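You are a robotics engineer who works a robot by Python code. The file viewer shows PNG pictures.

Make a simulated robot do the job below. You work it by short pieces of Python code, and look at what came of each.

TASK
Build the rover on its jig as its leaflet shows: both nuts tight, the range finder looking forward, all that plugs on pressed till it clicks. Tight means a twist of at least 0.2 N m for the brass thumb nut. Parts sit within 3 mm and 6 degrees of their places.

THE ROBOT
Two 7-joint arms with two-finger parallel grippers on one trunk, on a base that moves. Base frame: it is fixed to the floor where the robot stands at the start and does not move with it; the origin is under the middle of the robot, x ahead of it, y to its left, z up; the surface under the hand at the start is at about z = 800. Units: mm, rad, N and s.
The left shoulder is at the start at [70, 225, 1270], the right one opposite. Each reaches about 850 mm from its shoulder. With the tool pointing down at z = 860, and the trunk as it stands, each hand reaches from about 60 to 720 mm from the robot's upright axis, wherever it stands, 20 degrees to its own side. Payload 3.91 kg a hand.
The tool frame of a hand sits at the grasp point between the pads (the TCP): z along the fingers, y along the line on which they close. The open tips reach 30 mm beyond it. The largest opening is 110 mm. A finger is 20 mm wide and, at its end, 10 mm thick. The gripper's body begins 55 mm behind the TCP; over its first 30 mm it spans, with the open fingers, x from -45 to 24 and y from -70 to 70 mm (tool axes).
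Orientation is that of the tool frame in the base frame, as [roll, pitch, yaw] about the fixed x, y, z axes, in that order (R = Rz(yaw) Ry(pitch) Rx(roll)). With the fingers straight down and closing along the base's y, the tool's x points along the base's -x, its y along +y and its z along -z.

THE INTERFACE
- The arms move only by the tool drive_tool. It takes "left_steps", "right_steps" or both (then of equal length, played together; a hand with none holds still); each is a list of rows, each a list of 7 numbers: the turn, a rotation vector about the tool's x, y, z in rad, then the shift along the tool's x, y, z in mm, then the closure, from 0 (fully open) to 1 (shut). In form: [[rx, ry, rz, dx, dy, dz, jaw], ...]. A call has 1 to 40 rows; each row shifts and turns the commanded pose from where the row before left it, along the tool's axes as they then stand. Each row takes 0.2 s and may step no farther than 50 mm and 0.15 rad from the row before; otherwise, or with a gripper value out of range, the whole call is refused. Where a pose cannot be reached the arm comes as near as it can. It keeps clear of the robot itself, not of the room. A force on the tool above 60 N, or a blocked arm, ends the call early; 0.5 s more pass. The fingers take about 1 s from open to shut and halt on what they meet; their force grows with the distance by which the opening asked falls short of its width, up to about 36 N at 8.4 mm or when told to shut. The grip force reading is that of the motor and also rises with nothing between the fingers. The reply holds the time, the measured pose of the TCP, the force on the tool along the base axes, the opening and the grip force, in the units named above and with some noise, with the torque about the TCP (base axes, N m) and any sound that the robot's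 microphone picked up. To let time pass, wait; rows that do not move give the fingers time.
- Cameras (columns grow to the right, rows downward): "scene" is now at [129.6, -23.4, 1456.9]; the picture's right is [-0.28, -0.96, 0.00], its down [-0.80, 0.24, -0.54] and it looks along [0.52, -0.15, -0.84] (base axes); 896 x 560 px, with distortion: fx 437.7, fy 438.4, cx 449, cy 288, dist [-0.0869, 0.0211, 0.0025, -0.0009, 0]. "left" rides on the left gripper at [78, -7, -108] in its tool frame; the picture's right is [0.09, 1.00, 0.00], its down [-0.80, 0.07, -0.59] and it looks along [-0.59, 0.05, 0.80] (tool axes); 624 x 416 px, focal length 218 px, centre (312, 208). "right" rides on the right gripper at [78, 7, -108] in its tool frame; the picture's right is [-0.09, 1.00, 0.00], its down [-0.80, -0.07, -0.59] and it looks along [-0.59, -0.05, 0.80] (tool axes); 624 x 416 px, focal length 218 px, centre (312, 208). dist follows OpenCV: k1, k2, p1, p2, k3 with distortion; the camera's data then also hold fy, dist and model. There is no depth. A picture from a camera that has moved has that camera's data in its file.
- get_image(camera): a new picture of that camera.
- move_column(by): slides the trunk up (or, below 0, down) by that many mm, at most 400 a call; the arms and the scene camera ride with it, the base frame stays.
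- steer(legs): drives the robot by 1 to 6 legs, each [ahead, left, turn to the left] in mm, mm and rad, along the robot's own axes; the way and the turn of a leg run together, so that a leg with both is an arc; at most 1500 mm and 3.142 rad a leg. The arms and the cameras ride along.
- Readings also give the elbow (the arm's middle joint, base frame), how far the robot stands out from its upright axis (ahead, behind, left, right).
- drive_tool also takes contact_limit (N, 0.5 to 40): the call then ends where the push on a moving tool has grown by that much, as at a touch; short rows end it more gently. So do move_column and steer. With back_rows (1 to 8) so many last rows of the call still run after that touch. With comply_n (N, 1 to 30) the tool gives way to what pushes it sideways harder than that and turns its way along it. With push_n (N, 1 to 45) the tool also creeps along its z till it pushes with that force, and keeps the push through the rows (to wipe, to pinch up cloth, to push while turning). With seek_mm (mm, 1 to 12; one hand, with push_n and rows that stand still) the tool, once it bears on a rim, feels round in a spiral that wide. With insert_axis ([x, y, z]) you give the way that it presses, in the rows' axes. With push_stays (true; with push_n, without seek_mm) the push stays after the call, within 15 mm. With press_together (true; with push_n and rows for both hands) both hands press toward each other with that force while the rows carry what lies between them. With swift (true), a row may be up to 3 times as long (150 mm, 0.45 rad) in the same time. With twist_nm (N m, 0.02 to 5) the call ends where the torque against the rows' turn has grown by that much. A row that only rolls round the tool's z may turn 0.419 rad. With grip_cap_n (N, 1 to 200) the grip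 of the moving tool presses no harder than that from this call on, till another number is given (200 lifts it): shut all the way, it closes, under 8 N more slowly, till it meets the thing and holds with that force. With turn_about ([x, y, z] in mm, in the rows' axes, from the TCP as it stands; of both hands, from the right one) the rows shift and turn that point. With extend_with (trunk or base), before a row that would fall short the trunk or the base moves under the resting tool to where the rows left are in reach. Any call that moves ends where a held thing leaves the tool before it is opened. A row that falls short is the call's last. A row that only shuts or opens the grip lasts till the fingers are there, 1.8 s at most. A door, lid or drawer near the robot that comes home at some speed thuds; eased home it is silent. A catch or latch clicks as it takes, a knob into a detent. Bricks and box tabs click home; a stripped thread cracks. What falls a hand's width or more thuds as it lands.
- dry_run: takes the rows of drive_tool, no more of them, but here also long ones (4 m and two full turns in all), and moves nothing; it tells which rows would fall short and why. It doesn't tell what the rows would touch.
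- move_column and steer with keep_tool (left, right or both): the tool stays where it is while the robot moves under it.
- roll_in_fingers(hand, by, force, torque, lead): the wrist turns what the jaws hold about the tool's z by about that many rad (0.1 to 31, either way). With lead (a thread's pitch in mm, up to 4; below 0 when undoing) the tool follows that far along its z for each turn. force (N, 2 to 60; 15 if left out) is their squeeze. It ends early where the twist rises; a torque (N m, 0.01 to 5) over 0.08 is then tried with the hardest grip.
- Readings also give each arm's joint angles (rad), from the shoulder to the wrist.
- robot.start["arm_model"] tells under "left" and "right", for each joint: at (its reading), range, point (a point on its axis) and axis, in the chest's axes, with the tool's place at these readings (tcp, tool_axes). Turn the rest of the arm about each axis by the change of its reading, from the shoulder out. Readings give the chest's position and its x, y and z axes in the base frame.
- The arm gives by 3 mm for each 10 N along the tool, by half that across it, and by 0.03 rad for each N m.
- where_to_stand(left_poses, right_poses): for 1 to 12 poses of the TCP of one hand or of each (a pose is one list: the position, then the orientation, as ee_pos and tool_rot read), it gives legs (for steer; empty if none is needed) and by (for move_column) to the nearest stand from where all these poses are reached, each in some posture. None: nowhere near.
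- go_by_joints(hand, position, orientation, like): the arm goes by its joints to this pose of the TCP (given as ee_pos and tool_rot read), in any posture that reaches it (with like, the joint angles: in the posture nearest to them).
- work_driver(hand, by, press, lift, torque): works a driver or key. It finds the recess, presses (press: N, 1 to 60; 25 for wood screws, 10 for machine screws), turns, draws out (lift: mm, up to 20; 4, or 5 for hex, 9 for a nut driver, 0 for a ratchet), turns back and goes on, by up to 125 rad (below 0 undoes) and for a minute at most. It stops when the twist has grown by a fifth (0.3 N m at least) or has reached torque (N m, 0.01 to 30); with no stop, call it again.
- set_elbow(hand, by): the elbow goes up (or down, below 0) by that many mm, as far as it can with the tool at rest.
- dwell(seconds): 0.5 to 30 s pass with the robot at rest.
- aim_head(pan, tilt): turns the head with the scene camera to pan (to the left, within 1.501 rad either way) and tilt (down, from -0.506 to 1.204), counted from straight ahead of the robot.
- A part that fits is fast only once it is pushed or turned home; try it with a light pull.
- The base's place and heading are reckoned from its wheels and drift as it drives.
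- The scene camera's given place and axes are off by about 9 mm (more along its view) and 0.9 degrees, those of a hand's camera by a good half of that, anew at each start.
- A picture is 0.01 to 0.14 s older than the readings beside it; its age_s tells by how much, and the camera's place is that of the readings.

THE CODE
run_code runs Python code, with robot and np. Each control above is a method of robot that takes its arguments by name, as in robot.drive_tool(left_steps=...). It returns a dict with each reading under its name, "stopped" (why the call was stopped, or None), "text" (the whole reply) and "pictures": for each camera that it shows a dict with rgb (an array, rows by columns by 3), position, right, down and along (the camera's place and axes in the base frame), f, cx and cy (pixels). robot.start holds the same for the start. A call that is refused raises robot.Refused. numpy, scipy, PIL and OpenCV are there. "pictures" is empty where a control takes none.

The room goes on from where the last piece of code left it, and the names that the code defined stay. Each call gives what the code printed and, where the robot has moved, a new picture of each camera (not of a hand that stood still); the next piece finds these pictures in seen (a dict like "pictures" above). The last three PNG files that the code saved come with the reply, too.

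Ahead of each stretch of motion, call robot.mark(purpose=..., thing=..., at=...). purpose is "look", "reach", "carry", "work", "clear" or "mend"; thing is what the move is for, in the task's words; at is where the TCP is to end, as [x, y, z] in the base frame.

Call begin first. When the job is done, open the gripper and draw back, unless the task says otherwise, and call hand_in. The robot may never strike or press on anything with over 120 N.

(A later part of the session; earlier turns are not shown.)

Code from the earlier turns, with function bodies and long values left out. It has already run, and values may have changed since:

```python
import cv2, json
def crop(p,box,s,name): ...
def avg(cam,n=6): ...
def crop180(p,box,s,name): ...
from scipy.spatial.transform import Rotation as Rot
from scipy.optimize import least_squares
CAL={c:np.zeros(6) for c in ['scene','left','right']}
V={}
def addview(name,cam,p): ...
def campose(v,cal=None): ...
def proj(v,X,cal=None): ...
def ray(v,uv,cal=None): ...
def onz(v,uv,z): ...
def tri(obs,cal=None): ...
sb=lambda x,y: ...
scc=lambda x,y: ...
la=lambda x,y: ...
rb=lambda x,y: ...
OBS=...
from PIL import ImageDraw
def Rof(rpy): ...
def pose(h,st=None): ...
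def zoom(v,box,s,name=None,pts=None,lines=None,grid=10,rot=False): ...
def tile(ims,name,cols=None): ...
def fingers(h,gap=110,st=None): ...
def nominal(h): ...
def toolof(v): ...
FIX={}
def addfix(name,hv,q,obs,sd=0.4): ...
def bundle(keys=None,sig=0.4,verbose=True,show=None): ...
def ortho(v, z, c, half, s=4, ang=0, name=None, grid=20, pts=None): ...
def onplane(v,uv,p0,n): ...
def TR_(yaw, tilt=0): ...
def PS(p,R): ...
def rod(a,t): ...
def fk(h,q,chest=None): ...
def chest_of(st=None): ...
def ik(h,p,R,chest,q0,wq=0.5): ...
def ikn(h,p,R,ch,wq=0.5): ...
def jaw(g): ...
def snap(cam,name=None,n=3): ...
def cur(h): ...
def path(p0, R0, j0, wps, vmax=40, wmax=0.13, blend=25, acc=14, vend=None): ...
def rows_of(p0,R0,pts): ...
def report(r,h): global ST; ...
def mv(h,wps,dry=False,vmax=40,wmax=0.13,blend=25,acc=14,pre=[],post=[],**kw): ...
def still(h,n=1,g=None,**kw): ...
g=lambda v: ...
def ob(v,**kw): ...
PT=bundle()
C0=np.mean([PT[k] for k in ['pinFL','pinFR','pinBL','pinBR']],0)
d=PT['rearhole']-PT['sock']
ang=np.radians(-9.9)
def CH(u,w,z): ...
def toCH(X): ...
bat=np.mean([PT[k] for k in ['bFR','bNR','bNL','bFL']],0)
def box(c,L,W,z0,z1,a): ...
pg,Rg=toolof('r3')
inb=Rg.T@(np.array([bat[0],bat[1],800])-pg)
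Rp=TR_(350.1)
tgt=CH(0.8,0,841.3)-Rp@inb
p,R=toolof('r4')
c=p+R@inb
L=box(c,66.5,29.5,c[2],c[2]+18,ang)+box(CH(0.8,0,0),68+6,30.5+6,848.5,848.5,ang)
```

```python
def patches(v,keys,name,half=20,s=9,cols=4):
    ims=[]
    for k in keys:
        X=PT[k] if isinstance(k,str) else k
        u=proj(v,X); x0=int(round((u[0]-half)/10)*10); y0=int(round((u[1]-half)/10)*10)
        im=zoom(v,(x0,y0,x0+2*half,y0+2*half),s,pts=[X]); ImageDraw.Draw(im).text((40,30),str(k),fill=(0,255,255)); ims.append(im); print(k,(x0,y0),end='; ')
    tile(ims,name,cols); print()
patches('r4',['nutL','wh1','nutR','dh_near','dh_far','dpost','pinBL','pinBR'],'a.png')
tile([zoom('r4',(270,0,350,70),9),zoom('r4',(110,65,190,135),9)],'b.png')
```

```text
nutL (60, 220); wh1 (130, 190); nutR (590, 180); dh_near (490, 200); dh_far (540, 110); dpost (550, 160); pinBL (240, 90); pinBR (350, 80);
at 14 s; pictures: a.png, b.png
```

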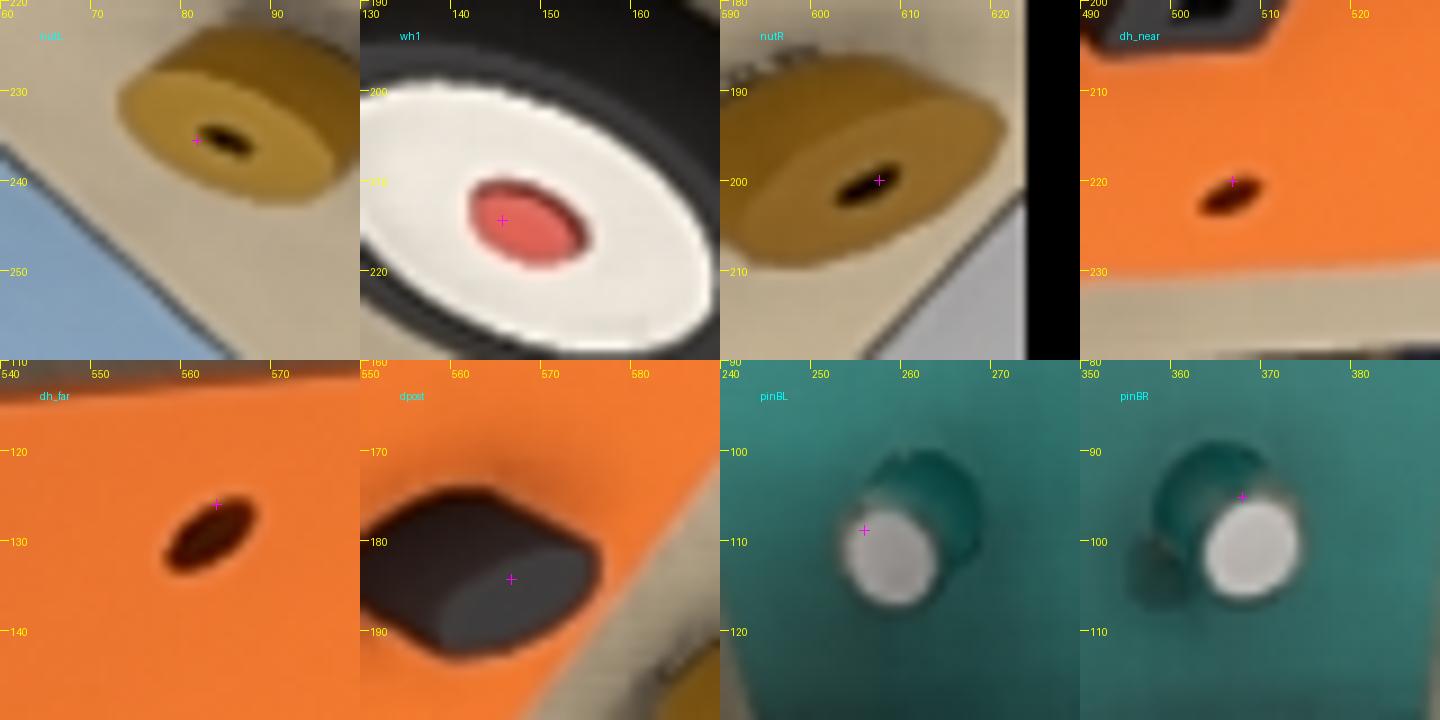

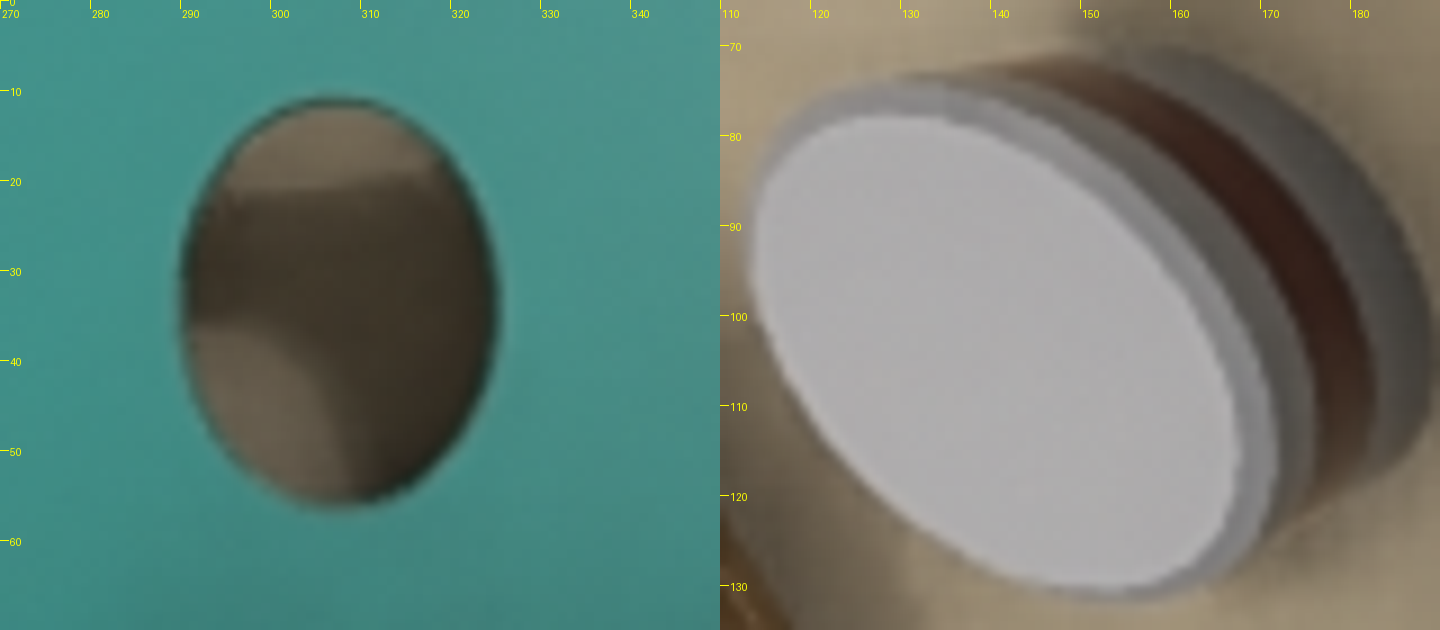

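```python
ob('r4',nutL=(85.0,235.6),wh1=(147.9,215.3),nutR=(606.4,200.6),dh_near=(506.7,221.8),dh_far=(563.3,129.4),dpost=(567.4,186.8),pinBL=(258.9,111.9),pinBR=(369.1,101.0),rearhole=(307.6,34.4),lidar=(141.5,105.2))
ob('r2',bFR=(287,144),bNR=(337.3,139.7),bNL=(338.6,225.3),bFL=(300.2,227.7))
PT=bundle(show=[k for k in OBS if 'r4' in OBS[k] or k in FIX])
for h in 'lr':
    V[h+'f']=dict(V[h+'0'])
    for k in FIX:
        if h+'0' in OBS[k]: OBS[k][h+'f']=OBS[k].pop(h+'0')
def campose(v,cal=None):
    c=(cal or CAL)[v['cam']]
    if 'R0' not in v:
        R=np.array([v['right'],v['down'],v['along']]).T; U,_,Vt=np.linalg.svd(R); v['R0']=U@Vt
        v['piv']=v['position'] if v['cam']=='scene' else toolof(v)[0]
    R=v['R0']; t=v['position']+R@c[3:]; R=R@cv2.Rodrigues(np.array(c[:3]))[0]
    e=v.get('e')
    if e is not None:
        E=cv2.Rodrigues(np.array(e[:3]))[0]; R=E@R; t=v['piv']+E@(t-v['piv'])+e[3:]
    return R,t
def bundle(keys=None,sig=0.35,verbose=True,show=None,sp=0.7,sr=0.002):
    keys=[k for k in (keys or OBS) if len(OBS[k])>=2 or k in FIX]
    cams=list(CAL); byv={}
    for j,k in enumerate(keys):
        for v,uv in OBS[k].items(): byv.setdefault(v,([],[])); byv[v][0].append(j); byv[v][1].append(uv)
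    vs=[v for v in byv if v not in('lf','rf')]; nc=6*len(cams); n=nc+6*len(vs)
    x0=np.r_[np.concatenate([CAL[c] for c in cams]),np.concatenate([V[v].get('e',np.zeros(6)) for v in vs]),np.concatenate([FIX[k][0] if k in FIX else tri(OBS[k]) for k in keys])]
    def f(x):
        cal={c:x[6*i:6*i+6] for i,c in enumerate(cams)}; r=[]; X=x[n:].reshape(-1,3)
        for c in cams:
            s=1 if c.startswith('scene') else .6
            r+=list(cal[c][:3]/(0.012*s))+list(cal[c][3:]/(np.array([7,7,11])*s))
        for i,v in enumerate(vs):
            e=x[nc+6*i:nc+6*i+6]; V[v]['e']=e.copy(); r+=list(e[:3]/sr)+list(e[3:]/V[v].get('sp',sp))
        for v,(js,uvs) in byv.items(): r+=list(((proj(v,X[js],cal)-np.array(uvs))/V[v].get('sig',sig)).ravel())
        for j,k in enumerate(keys):
            if k in FIX: r+=list((X[j]-FIX[k][0])/FIX[k][1])
        return np.array(r)
    s=least_squares(f,x0,loss='soft_l1',f_scale=2,x_scale='jac'); f(s.x)
    for i,c in enumerate(cams): CAL[c]=s.x[6*i:6*i+6]
    cov=np.linalg.inv(s.jac.T@s.jac); sd=np.sqrt(np.diag(cov))
    PT={k:s.x[n+3*j:n+3+3*j] for j,k in enumerate(keys)}
    if verbose:
        for i,c in enumerate(cams): print(c,np.degrees(CAL[c][:3]),CAL[c][3:],'sd',np.degrees(sd[6*i:6*i+3]),sd[6*i+3:6*i+6])
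        for v in vs: print(v,np.degrees(V[v]['e'][:3]),V[v]['e'][3:])
        for j,k in enumerate(keys):
            if show is None or k in show: print(k,PT[k],'sd',sd[n+3*j:n+3+3*j].round(1),{v:round(float(np.linalg.norm(proj(v,PT[k])-uv)),1) for v,uv in OBS[k].items()})
    return PT
print(); PT=bundle()
```

```text
scene [ 0.67 -1.06  0.28] [-11.04   8.76  -2.4 ] sd [0.08 0.11 0.07] [1.4  0.87 0.57]
left [-0.4  -0.51 -0.51] [2.35 2.25 9.71] sd [0.11 0.1  0.07] [0.4  0.41 0.58]
right [-1.11 -0.13 -0.08] [-3.8  -4.74 -1.3 ] sd [0.06 0.06 0.07] [0.33 0.32 0.44]
nutL [509.82 167.96 814.76] sd [0.6 0.6 0.8] {'s0': 0.1, 'l0': 0.1, 'r0': 0.2, 'r4': 0.2}
wh1 [519.32  64.79 819.53] sd [0.5 0.5 0.7] {'s0': 0.1, 'l0': 0.0, 'r0': 0.1, 'r4': 0.1}
nutR [ 403.19 -420.13  813.2 ] sd [0.5 0.5 0.7] {'s0': 0.3, 'r0': 0.0, 'r4': 0.1}
dh_near [ 404.05 -320.27  817.78] sd [0.4 0.3 0.7] {'s0': 0.1, 'r0': 0.3, 'r1': 0.6, 'r4': 0.6}
dh_far [ 505.73 -339.69  817.98] sd [0.3 0.3 0.6] {'s0': 0.2, 'r0': 0.4, 'l0': 0.6, 'r1': 1.0, 'r4': 0.6}
lidar [615.72 -18.37 830.27] sd [0.4 0.5 0.8] {'s0': 0.5, 'l0': 0.8, 'r0': 0.1, 'r4': 0.2}
rearhole [ 622.48 -148.96  843.03] sd [0.3 0.4 0.8] {'s0': 0.4, 'l0': 0.3, 'r1': 1.0, 'r4': 0.2}
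dpost [ 450.08 -353.98  828.83] sd [0.4 0.3 0.6] {'s0': 0.4, 'r0': 0.5, 'r1': 0.7, 'r4': 0.6}
pinBL [ 593.1  -108.25  856.97] sd [0.3 0.4 0.8] {'s0': 0.4, 'l0': 0.4, 'r4': 0.3}
pinBR [ 581.11 -176.98  857.26] sd [0.3 0.3 0.7] {'s0': 0.3, 'l0': 0.4, 'r1': 1.4, 'r4': 0.4}
Lm+ [ 488.72   63.42 1093.1 ] sd [0.3 0.3 0.4] {'l0': 0.1, 's0': 0.3}
Lm- [ 508.24   63.21 1092.81] sd [0.3 0.3 0.4] {'l0': 0.3}
Lp+ [ 488.73  173.43 1093.4 ] sd [0.3 0.3 0.4] {'l0': 0.1}
Lp- [ 508.53  173.65 1093.23] sd [0.3 0.3 0.4] {'l0': 0.3, 's0': 0.9}
Rm+ [ 381.11 -384.42 1061.45] sd [0.3 0.3 0.4] {'r0': 0.0, 's0': 0.1}
Rm- [ 400.75 -384.7  1061.43] sd [0.4 0.3 0.4] {'r0': 0.2, 's0': 0.4}
Rp+ [ 380.95 -273.65 1061.8 ] sd [0.3 0.3 0.3] {'r0': 0.4, 's0': 0.2}
Rp- [ 400.77 -273.78 1061.63] sd [0.4 0.3 0.4] {'r0': 0.4}

scene [ 0.53 -1.23  0.24] [-8.78  7.5  -2.51] sd [0.16 0.17 0.13] [1.65 1.26 0.89]
left [-0.32 -0.32 -0.48] [1.83 2.49 9.79] sd [0.18 0.16 0.12] [0.54 0.54 0.57]
right [-1.   -0.02 -0.09] [-4.42 -4.26  0.01] sd [0.13 0.1  0.1 ] [0.41 0.44 0.57]
s0 [ 0.02 -0.02  0.01] [-0.04  0.09 -0.03]
l0 [ 0.   -0.03 -0.07] [ 0.34 -0.03  0.4 ]
r0 [-0.   -0.   -0.03] [ 0.19 -0.08 -0.23]
r4 [0.04 0.03 0.01] [1.53 0.11 0.02]
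r1 [0.   0.02 0.08] [-0.52  0.44 -0.1 ]
r2 [ 0.01  0.01 -0.02] [-0.46  0.06  0.14]
nutL [510.2  168.89 813.29] sd [0.8 0.8 1.1] {'s0': 0.2, 'l0': 0.1, 'r0': 0.3, 'r4': 0.3}
wh1 [519.82  65.4  818.27] sd [0.7 0.6 0.9] {'s0': 0.0, 'l0': 0.0, 'r0': 0.1, 'r4': 0.0}
nutR [ 403.9  -420.28  812.05] sd [0.6 0.6 1. ] {'s0': 0.2, 'r0': 0.1, 'r4': 0.1}
dh_near [ 404.29 -320.03  817.08] sd [0.5 0.5 0.8] {'s0': 0.1, 'r0': 0.0, 'r1': 0.0, 'r4': 0.1}
dh_far [ 506.31 -339.34  817.09] sd [0.5 0.5 0.8] {'s0': 0.2, 'r0': 0.3, 'l0': 0.3, 'r1': 0.2, 'r4': 0.2}
studF [ 485.63 -123.95  884.2 ] sd [0.5 0.4 0.8] {'s0': 0.1, 'l0': 0.2, 'r0': 0.3}
lidar [616.35 -17.74 829.28] sd [0.6 0.6 0.9] {'s0': 0.5, 'l0': 0.8, 'r0': 0.2, 'r4': 0.3}
caster [638.36 164.76 834.75] sd [1.1 0.9 1.3] {'s0': 0.3, 'l0': 0.2, 'r0': 0.7}
rearhole [ 623.17 -148.25  841.97] sd [0.5 0.5 0.9] {'s0': 0.3, 'l0': 0.4, 'r1': 0.2, 'r4': 0.1}
dpost [ 450.49 -353.63  828.14] sd [0.5 0.5 0.8] {'s0': 0.4, 'r0': 0.3, 'r1': 0.1, 'r4': 0.2}
pinFL [491.57 -89.63 856.73] sd [0.6 0.4 0.9] {'s0': 0.1, 'l0': 0.1, 'r0': 0.0}
pinFR [ 479.77 -158.46  856.59] sd [0.5 0.5 0.9] {'s0': 0.1, 'l0': 0.1, 'r0': 0.1}
pinBL [ 593.78 -107.61  856.15] sd [0.5 0.5 0.9] {'s0': 0.3, 'l0': 0.2, 'r4': 0.1}
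pinBR [ 581.72 -176.39  856.15] sd [0.5 0.5 0.8] {'s0': 0.2, 'l0': 0.3, 'r1': 0.6, 'r4': 0.2}
sock [ 454.04 -118.63  852.81] sd [0.5 0.4 0.9] {'s0': 0.6, 'l0': 0.4, 'r0': 0.2}
leafBR [ 691.7  -408.17  803.99] sd [0.9 0.7 1.3] {'s0': 0.5, 'l0': 0.4, 'r0': 0.3, 'r1': 0.2}
leafBL [777.26   1.67 803.69] sd [3.5 1.  3.8] {'s0': 0.0, 'l0': 0.0}
Lm+ [ 488.81   63.37 1093.07] sd [0.3 0.3 0.4] {'s0': 0.4, 'lf': 0.1}
Lm- [ 508.24   63.24 1092.79] sd [0.3 0.3 0.4] {'lf': 0.2}
Lp+ [ 488.76  173.44 1093.42] sd [0.3 0.3 0.4] {'lf': 0.1}
Lp- [ 508.56  173.69 1093.24] sd [0.3 0.3 0.4] {'s0': 0.8, 'lf': 0.3}
Rm+ [ 381.36 -384.36 1061.53] sd [0.3 0.3 0.4] {'s0': 0.1, 'rf': 0.1}
Rm- [ 400.88 -384.64 1061.46] sd [0.3 0.3 0.3] {'s0': 0.3, 'rf': 0.1}
Rp+ [ 381.24 -274.15 1061.74] sd [0.3 0.3 0.3] {'s0': 0.2, 'rf': 0.1}
Rp- [ 400.92 -274.27 1061.57] sd [0.3 0.3 0.4] {'rf': 0.1}
bFR [ 606.49 -340.28  819.01] sd [0.6 0.5 1. ] {'r1': 0.2, 'r0': 0.2, 'l0': 0.1, 's0': 0.2, 'r2': 0.2}
bNR [ 577.81 -332.96  818.7 ] sd [0.6 0.5 0.9] {'r1': 0.4, 'r0': 0.3, 'l0': 0.5, 's0': 0.1, 'r2': 0.1}
bNL [ 593.88 -268.12  819.32] sd [0.5 0.5 0.8] {'r1': 0.3, 'r0': 0.4, 'l0': 0.2, 's0': 0.3, 'r2': 0.1}
bFL [ 622.65 -275.36  819.33] sd [0.6 0.5 0.9] {'r1': 0.0, 'r0': 0.1, 'l0': 0.1, 's0': 0.2, 'r2': 0.0}
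lf1 [ 743.91 -368.92  878.02] sd [0.9 0.7 1.1] {'r1': 0.1, 'l0': 0.2, 's0': 0.1}
lf2 [ 719.48 -363.86  837.65] sd [0.9 0.7 1.2] {'r1': 0.1, 'l0': 0.2, 's0': 0.4}
at 14 s; pictures: none, as the robot has not moved
```

```python
def ttool(v):
    p,R=toolof(v); e=V[v].get('e')
    if e is None: return p,R
    return p+e[3:],cv2.Rodrigues(np.array(e[:3]))[0]@R
C0=np.mean([PT[k] for k in ['pinFL','pinFR','pinBL','pinBR']],0); d=PT['rearhole']-PT['sock']; print(C0,np.degrees(np.arctan2(d[1],d[0])))
ang=np.radians(-9.95)
for k in ['pinFL','pinFR','pinBL','pinBR','rearhole','sock','studF']: print(k,toCH(PT[k]))
print('rear stud',toCH(onz('r4',(313.4,119),884.2)),toCH(onz('r4',(313.2,109.5),867)))
for uv in [(241.5,138.2),(277.3,133.7),(354,127),(392.6,122.8),(246.3,142),(273.8,139),(359.3,131.2),(387.8,128.6)]: print(toCH(onz('r4',uv,852)))
for uv in [(289.5,128.7),(340.8,123.2)]: print('tray',toCH(onz('r4',uv,848.5)))
p,R=ttool('r4'); zt=p[2]-37.8+19
for uv in [(288.8,144.7),(339.3,140.3),(340.7,226),(302.3,228.5)]: print('bat',toCH(onz('r4',uv,zt)))
print(toCH(p),np.degrees(Rot.from_matrix(R).as_euler('xyz')))
tile([ortho('r4',852,C0,(60,60),6,ang,grid=10),ortho('r4',zt,C0,(60,60),6,ang,grid=10)],'a.png')
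```

```text
[ 536.71 -133.02  856.4 ] -9.932710807867906
pinFL [-51.96  34.94 856.73]
pinFR [-51.69 -34.9  856.59]
pinBL [ 51.82  34.89 856.15]
pinBR [ 51.83 -34.94 856.15]
rearhole [ 87.79  -0.06 841.97]
sock [-83.91  -0.11 852.81]
studF [-51.88   0.11 884.2 ]
rear stud [ 51.86  -0.14 884.2 ] [ 52.55  -0.13 867.  ]
[ 34.82  52.35 852.  ]
[ 35.62  26.53 852.  ]
[ 35.29 -26.67 852.  ]
[ 35.69 -52.61 852.  ]
[ 31.81  49.72 852.  ]
[ 32.14  29.71 852.  ]
[ 32.08 -30.39 852.  ]
[ 32.06 -49.83 852.  ]
tray [ 37.17  17.97 848.5 ]
tray [ 37.61 -18.04 848.5 ]
bat [ 37.7   15.61 880.22]
bat [ 37.6  -13.93 880.22]
bat [-29.43 -13.85 880.22]
bat [-29.33  15.73 880.22]
[  2.74   0.75 899.02] [-179.94    0.03  -10.26]
at 14 s; pictures: a.png
```

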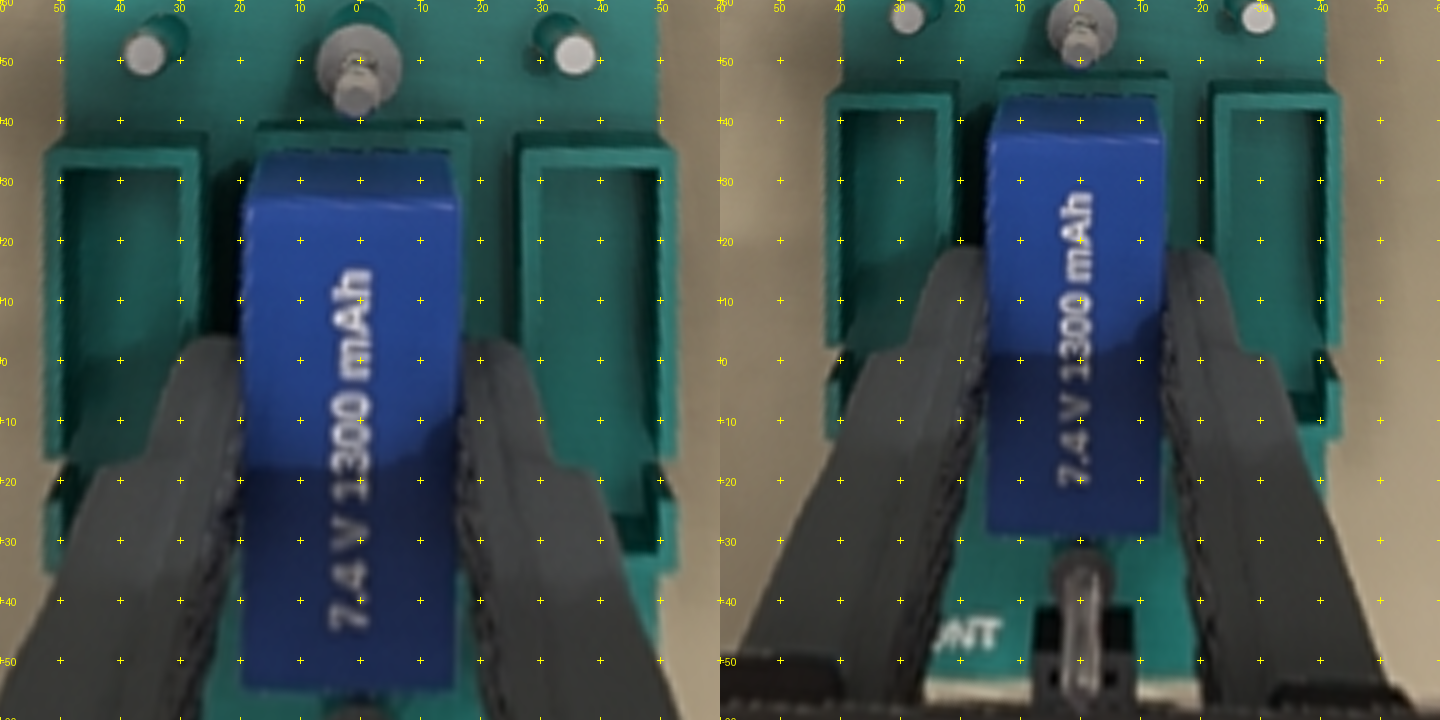

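```python
U=np.array([np.cos(ang),np.sin(ang),0]); W=np.array([-np.sin(ang),np.cos(ang),0]); Z=np.array([0,0,1.])
p,R=toolof('r4'); goal=p-3.7*U-0.85*W
mv('right',[(goal-9*Z,TR_(350.05))],vmax=6,acc=4)
snap('right','r5')
def track(v0,v1,keys,half=7,n=None):
    # find in v1 the horizontal patches round known points seen in v0
    out={}
    for k in keys:
        X=PT[k]; s=4
        a=np.array(ortho(v0,X[2],X,(half,half),s,0,grid=0)).astype(np.float32)
        b=np.array(ortho(v1,X[2],X,(half+5,half+5),s,0,grid=0)).astype(np.float32)
        m=cv2.matchTemplate(b,a,cv2.TM_CCOEFF_NORMED); _,mx,_,(j,i)=cv2.minMaxLoc(m)
        d=np.array([-(i-5*s)/s,-(j-5*s)/s,0]); out[k]=(d,mx)
    return out
V['r5']['e']=V['r4']['e'].copy()
print(track('r4','r5',['pinBL','pinBR'],5), toolof('r5')[0]-goal)
```

```text
t 14.6 stop None | tcp [ 533.2 -132.8  890.5] rpy [180.    0.   -9.8] read [533.1, -133.2, 889.9] F [-0.2, 0.2, -0.9] T [-0.01, 0.02, 0.0] gap 29.1 36.3 q [1.717, 0.354, -2.206, 1.424, -1.007, 0.213, -0.312] ["right joints allow a turn about the tool's z of: [3.491, -2.793]"]
{'pinBL': (array([-0.75, -0.25,  0.  ]), 0.9749688506126404), 'pinBR': (array([-0.75, -0.5 ,  0.  ]), 0.9885324239730835)} [-1.06  0.27 -8.46]
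at 15 s; pictures: scene, right
```

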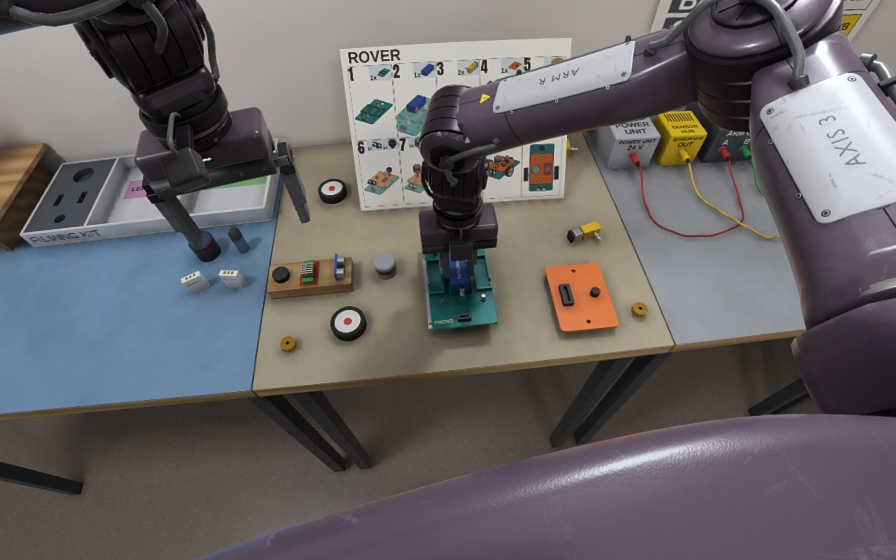

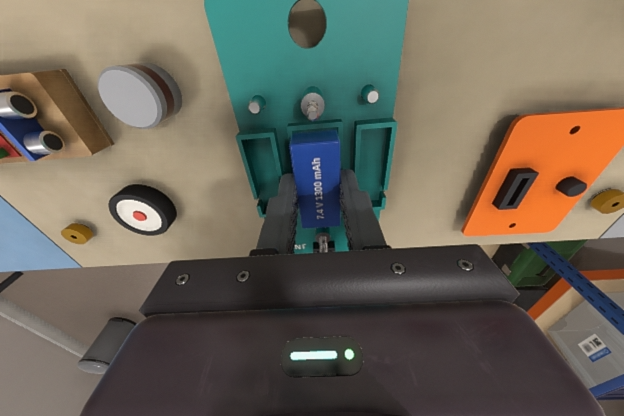

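```python
p,R=toolof('r5')
mv('right',[(p+[0.2,-0.6,-3],R),(p+[0.2,-0.6,-13],R)],vmax=3,acc=3,blend=1,contact_limit=6)
snap('right','r6'); zoom('r6',(220,80,420,240),6,'a.png')
```

```text
t 16.0 stop stopped in row 5 (right hand): the force on the tool changed by as much as was asked; the commanded pose now lies on the row's line, as far along as the tool got | tcp [ 533.2 -133.2  882.2] rpy [-179.9    0.1   -9.7] read [534.6, -134.2, 880.7] F [0.1, 1.3, 0.2] T [0.03, -0.02, -0.04] gap 29.1 36.3 q [1.7, 0.353, -2.211, 1.408, -0.995, 0.206, -0.321] ["right joints allow a turn about the tool's z of: [3.665, -2.793]", "stopped in row 5 (right hand): the force on the tool changed by as much as was asked; the commanded pose now lies on the row's line, as far along as the tool got"]
at 16 s; pictures: scene, right, a.png
```

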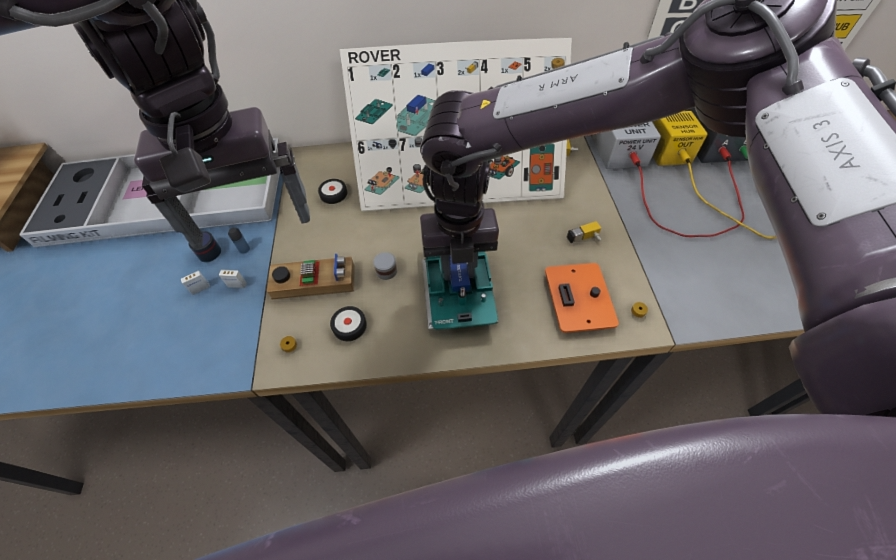

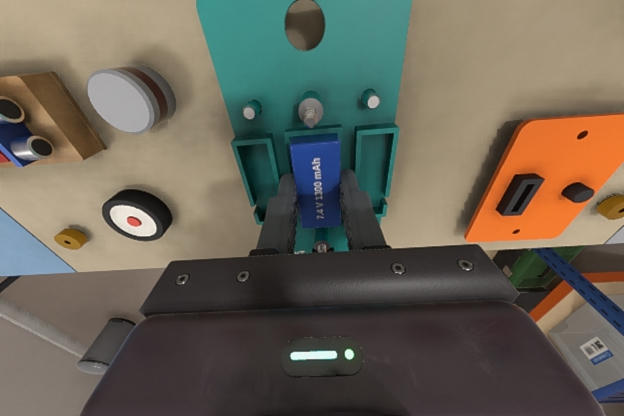

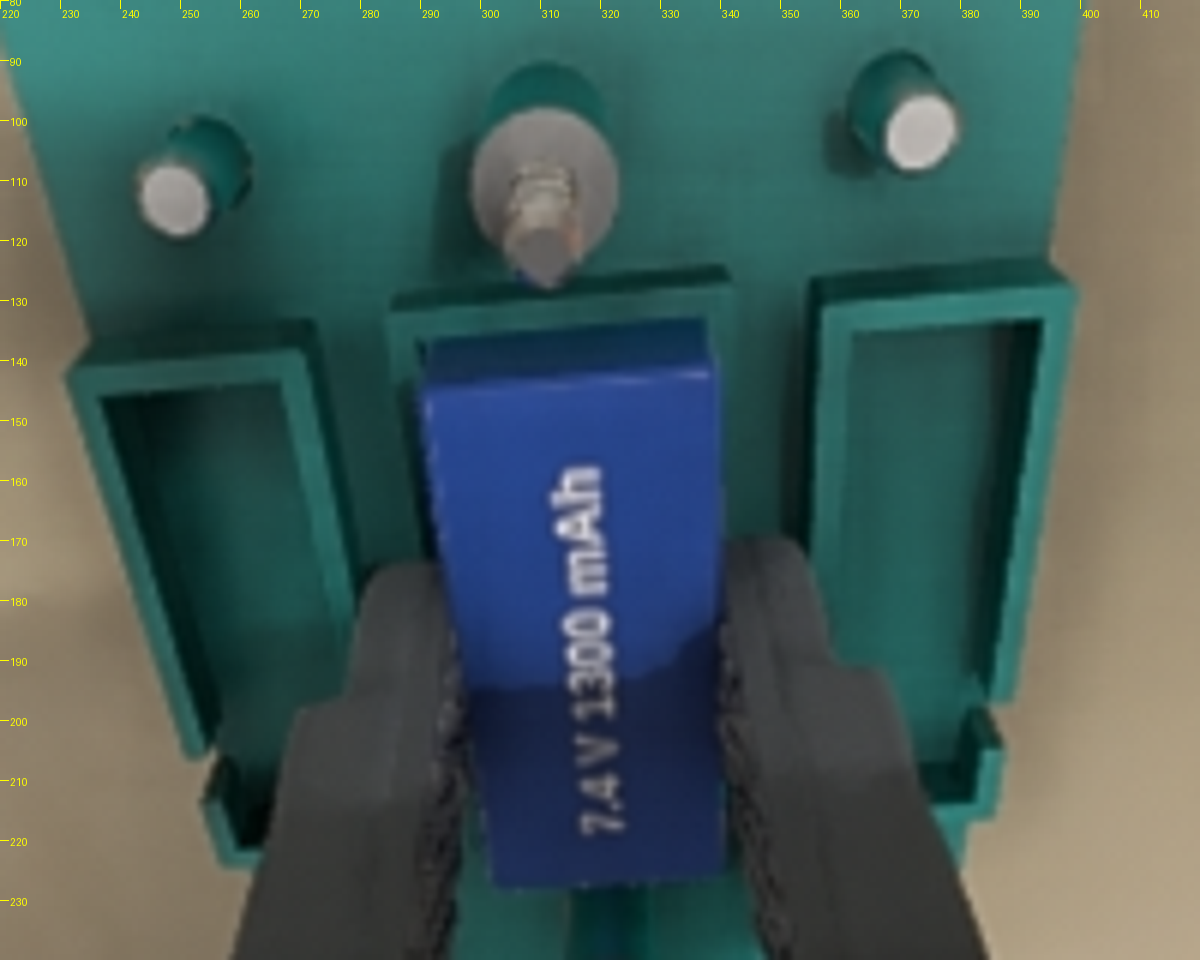

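```python
V['s1']['e']=V['s0']['e']
tile([ortho(v,822,(585,-403),(45,35),7,np.radians(94.5),grid=10) for v in ['s1','l0','r0','r1','r2']],'a.png',3)
tile([ortho(v,822,(837,-472),(50,45),7,np.radians(-17),grid=10) for v in ['s0','r1']],'b.png')
```

```text
at 16 s; pictures: a.png, b.png
```

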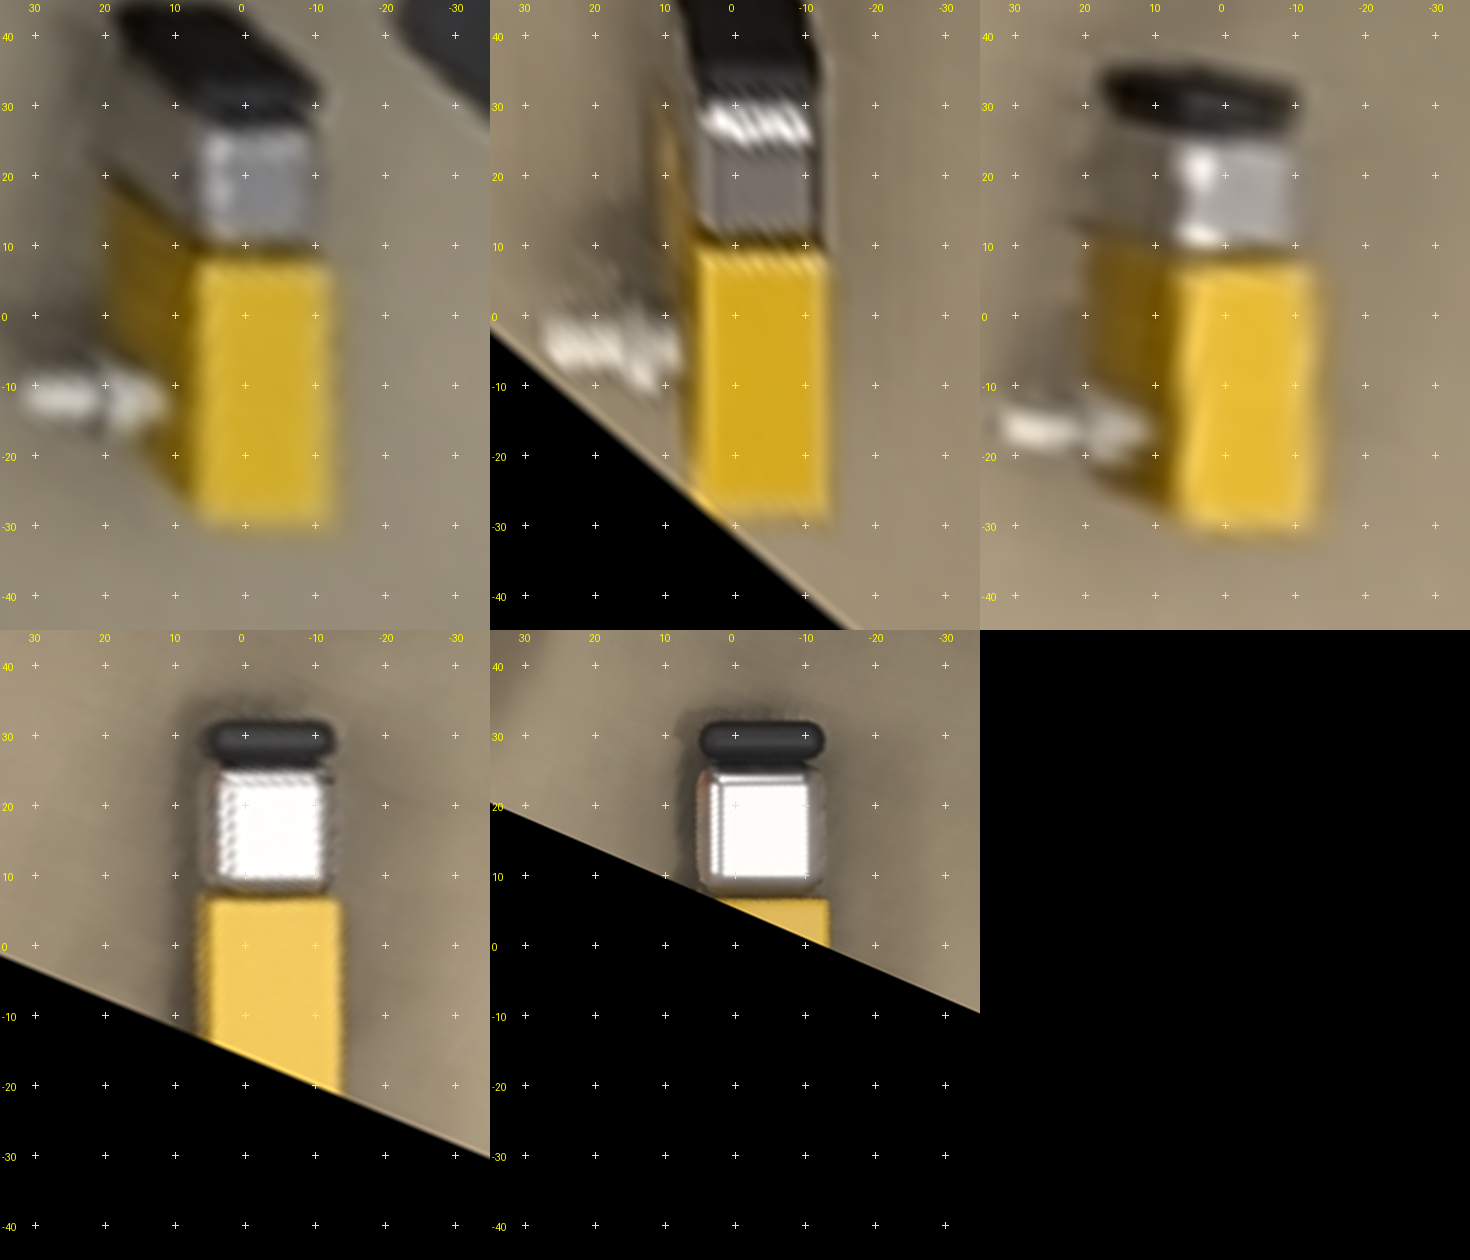

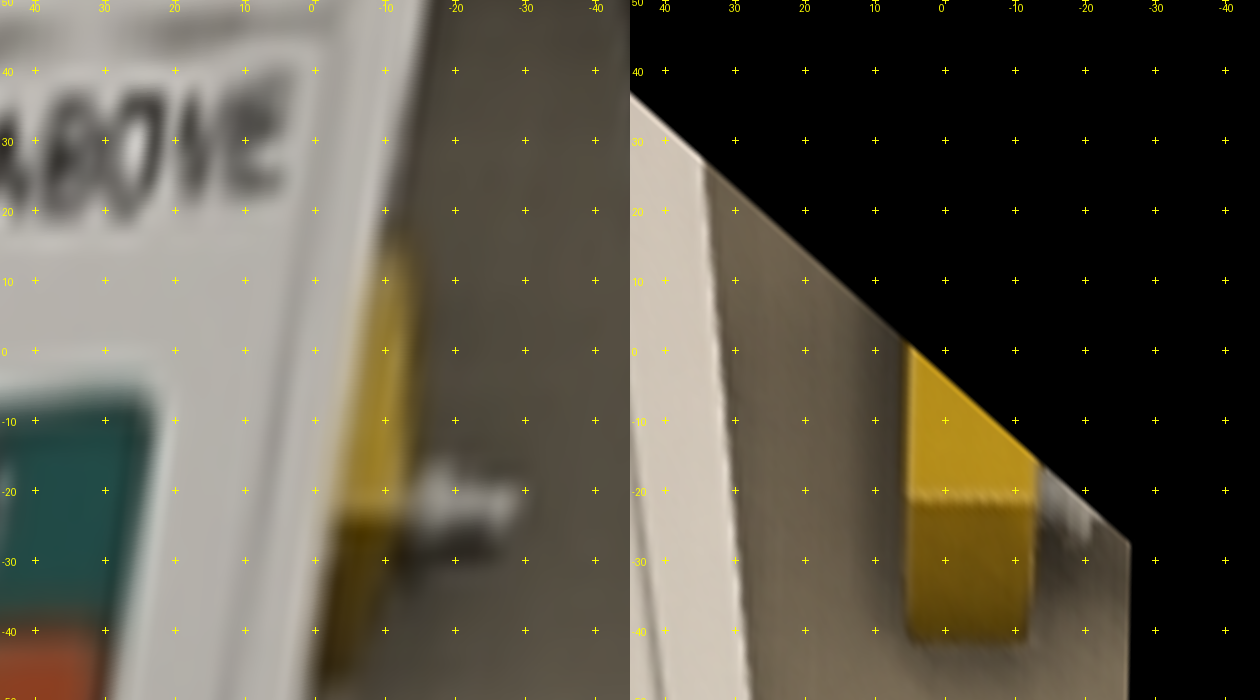

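```python
p,R=cur('right')
robot.mark(purpose='clear',thing='battery',at=[float(p[0]),float(p[1]),930.])
still('right',1,33)
a1=np.radians(94.5); u1=np.array([np.cos(a1),np.sin(a1),0]); m1=np.array([588.5,-401.7,800.])
g=m1-3*u1+42.8*Z
robot.mark(purpose='reach',thing='motor',at=[float(x) for x in g])
mv('right',[(p+[0,0,15],),(p+[0,0,60],),(g+[0,0,75],TR_(274.5),36),(g,)],blend=40)
snap('right','r7')
tile([zoom('r7',(230,100,400,240),5,lines=box(m1,62,18.5,800,822,a1)),ortho('r7',822,m1,(45,35),7,a1,grid=10)],'a.png')
snap('scene','s7'); zoom('s7',(410,215,510,335),7,'b.png',lines=box(CH(0,0,0),66.5,29.3,842,860.5,ang))
```

```text
t 16.6 stop None | tcp [ 533.3 -133.1  882.2] rpy [-179.8    0.1   -9.7] read [534.7, -134.1, 880.7] F [-1.0, 1.2, -0.3] T [0.09, 0.0, 0.0] gap 32.5 0.0 q [1.7, 0.354, -2.211, 1.408, -0.995, 0.208, -0.321] ["right joints allow a turn about the tool's z of: [3.665, -2.793]"]
t 20.2 stop None | tcp [ 590.1 -405.5  842.5] rpy [-179.9   -0.1  -85.5] read [590.9, -406.1, 841.5] F [-0.2, -0.1, -0.3] T [-0.01, -0.01, 0.0] gap 35.9 0.0 q [1.473, 0.62, -2.142, 0.798, -1.033, 0.354, 0.225] ["right joints allow a turn about the tool's z of: [3.316, -3.491]"]
at 20 s; pictures: scene, right, a.png, b.png
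```

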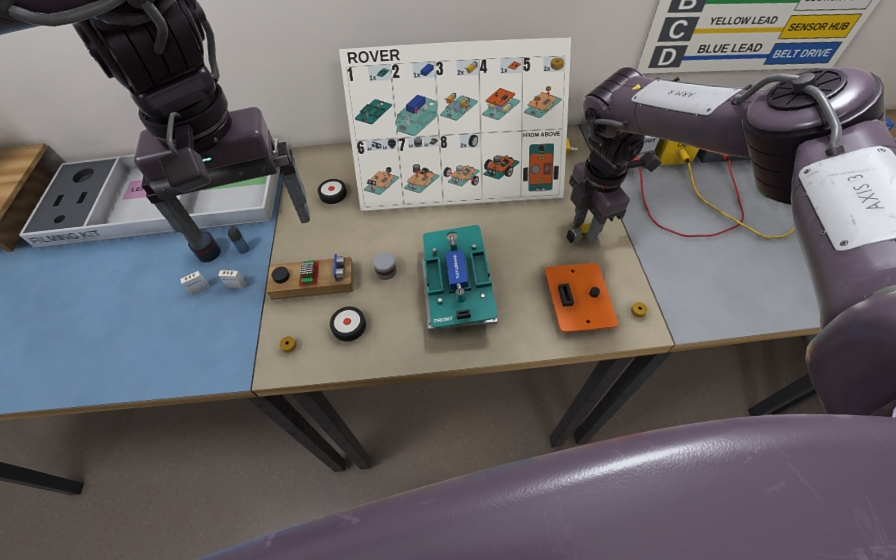

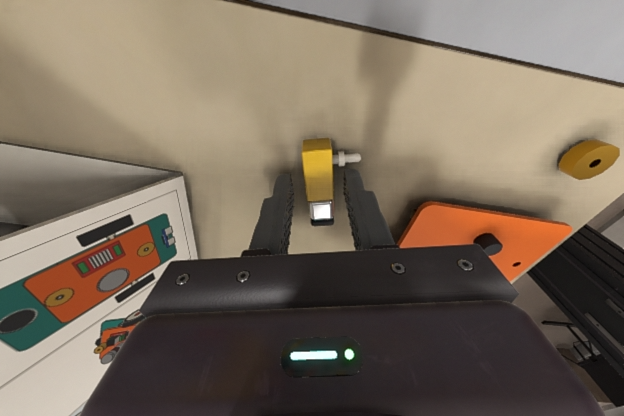

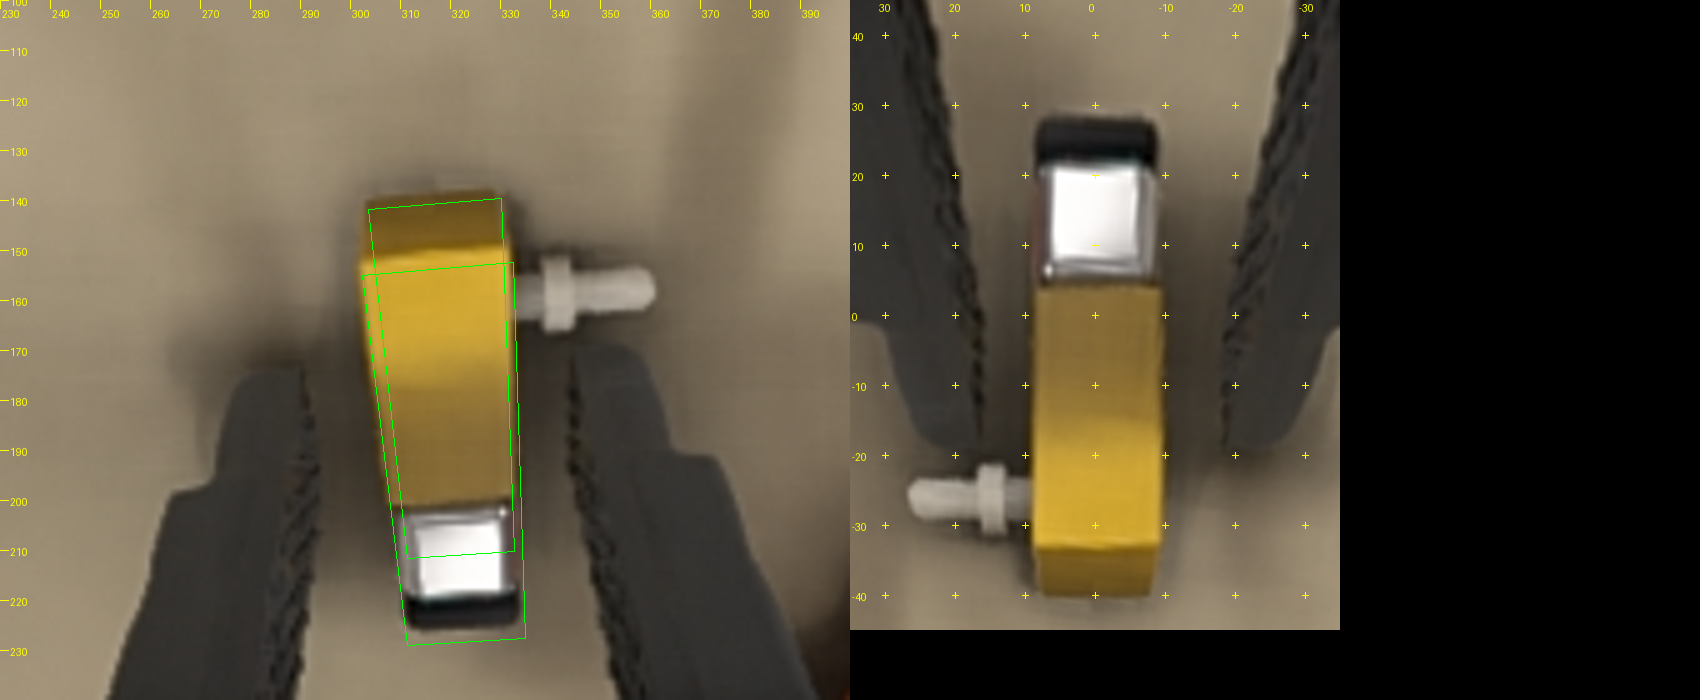

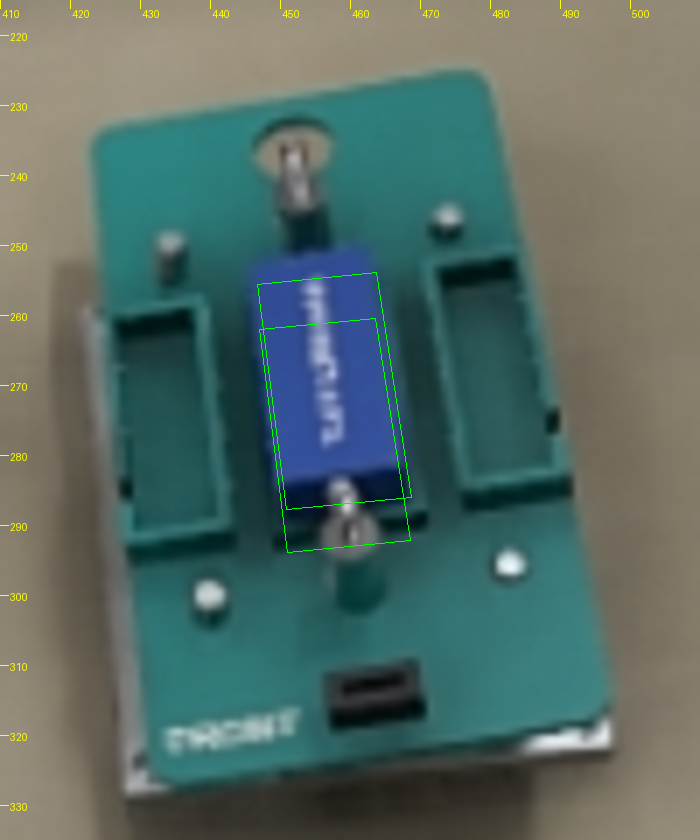

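```python
V['s7']['e']=V['s0']['e']; snap('left','l7'); V['l7']['e']=V['l0']['e']
tile([zoom('l0',(100,20,215,180),6),zoom('l7',(100,20,215,180),6)],'a.png')
tile([zoom('s1',(410,215,510,335),7),zoom('s7',(410,215,510,335),7)],'b.png')
for yaw,tl in [(170,0),(140,0),(140,15)]:
    print(ikn('left',CH(0,-15,890),TR_(yaw,tl),chest_of()))
mv('left',[(CH(0,-10,960),TR_(140),0),(CH(0,-10,888),)],dry=True)
```

```text
(array([ 0.99, -0.4 , -0.56,  0.48, -1.21, -1.27,  1.66]), np.float64(17.07128677619976))
(array([ 0.99, -0.4 , -0.56,  0.48, -1.21, -1.27,  1.14]), np.float64(17.111575665744503))
(array([ 1.23, -0.19, -1.45,  0.85, -1.2 , -0.43,  1.76]), np.float64(0.0019964182640473567))
13 left hand would fall short: row 10, 11, 13 (row 10: the arm would meet the robot's body; short by 33.0 mm and 0.07 rad; no clear posture reaches the last pose from here; it does with the base 100.0 mm ahead and 0.0 to the left; it does with the tool turned by [0.017, -0.262, 0.0] rad about the base axes; with extend_with the robot looks for a place from which the rows are in reach)
at 20 s; pictures: scene, a.png, b.png
```

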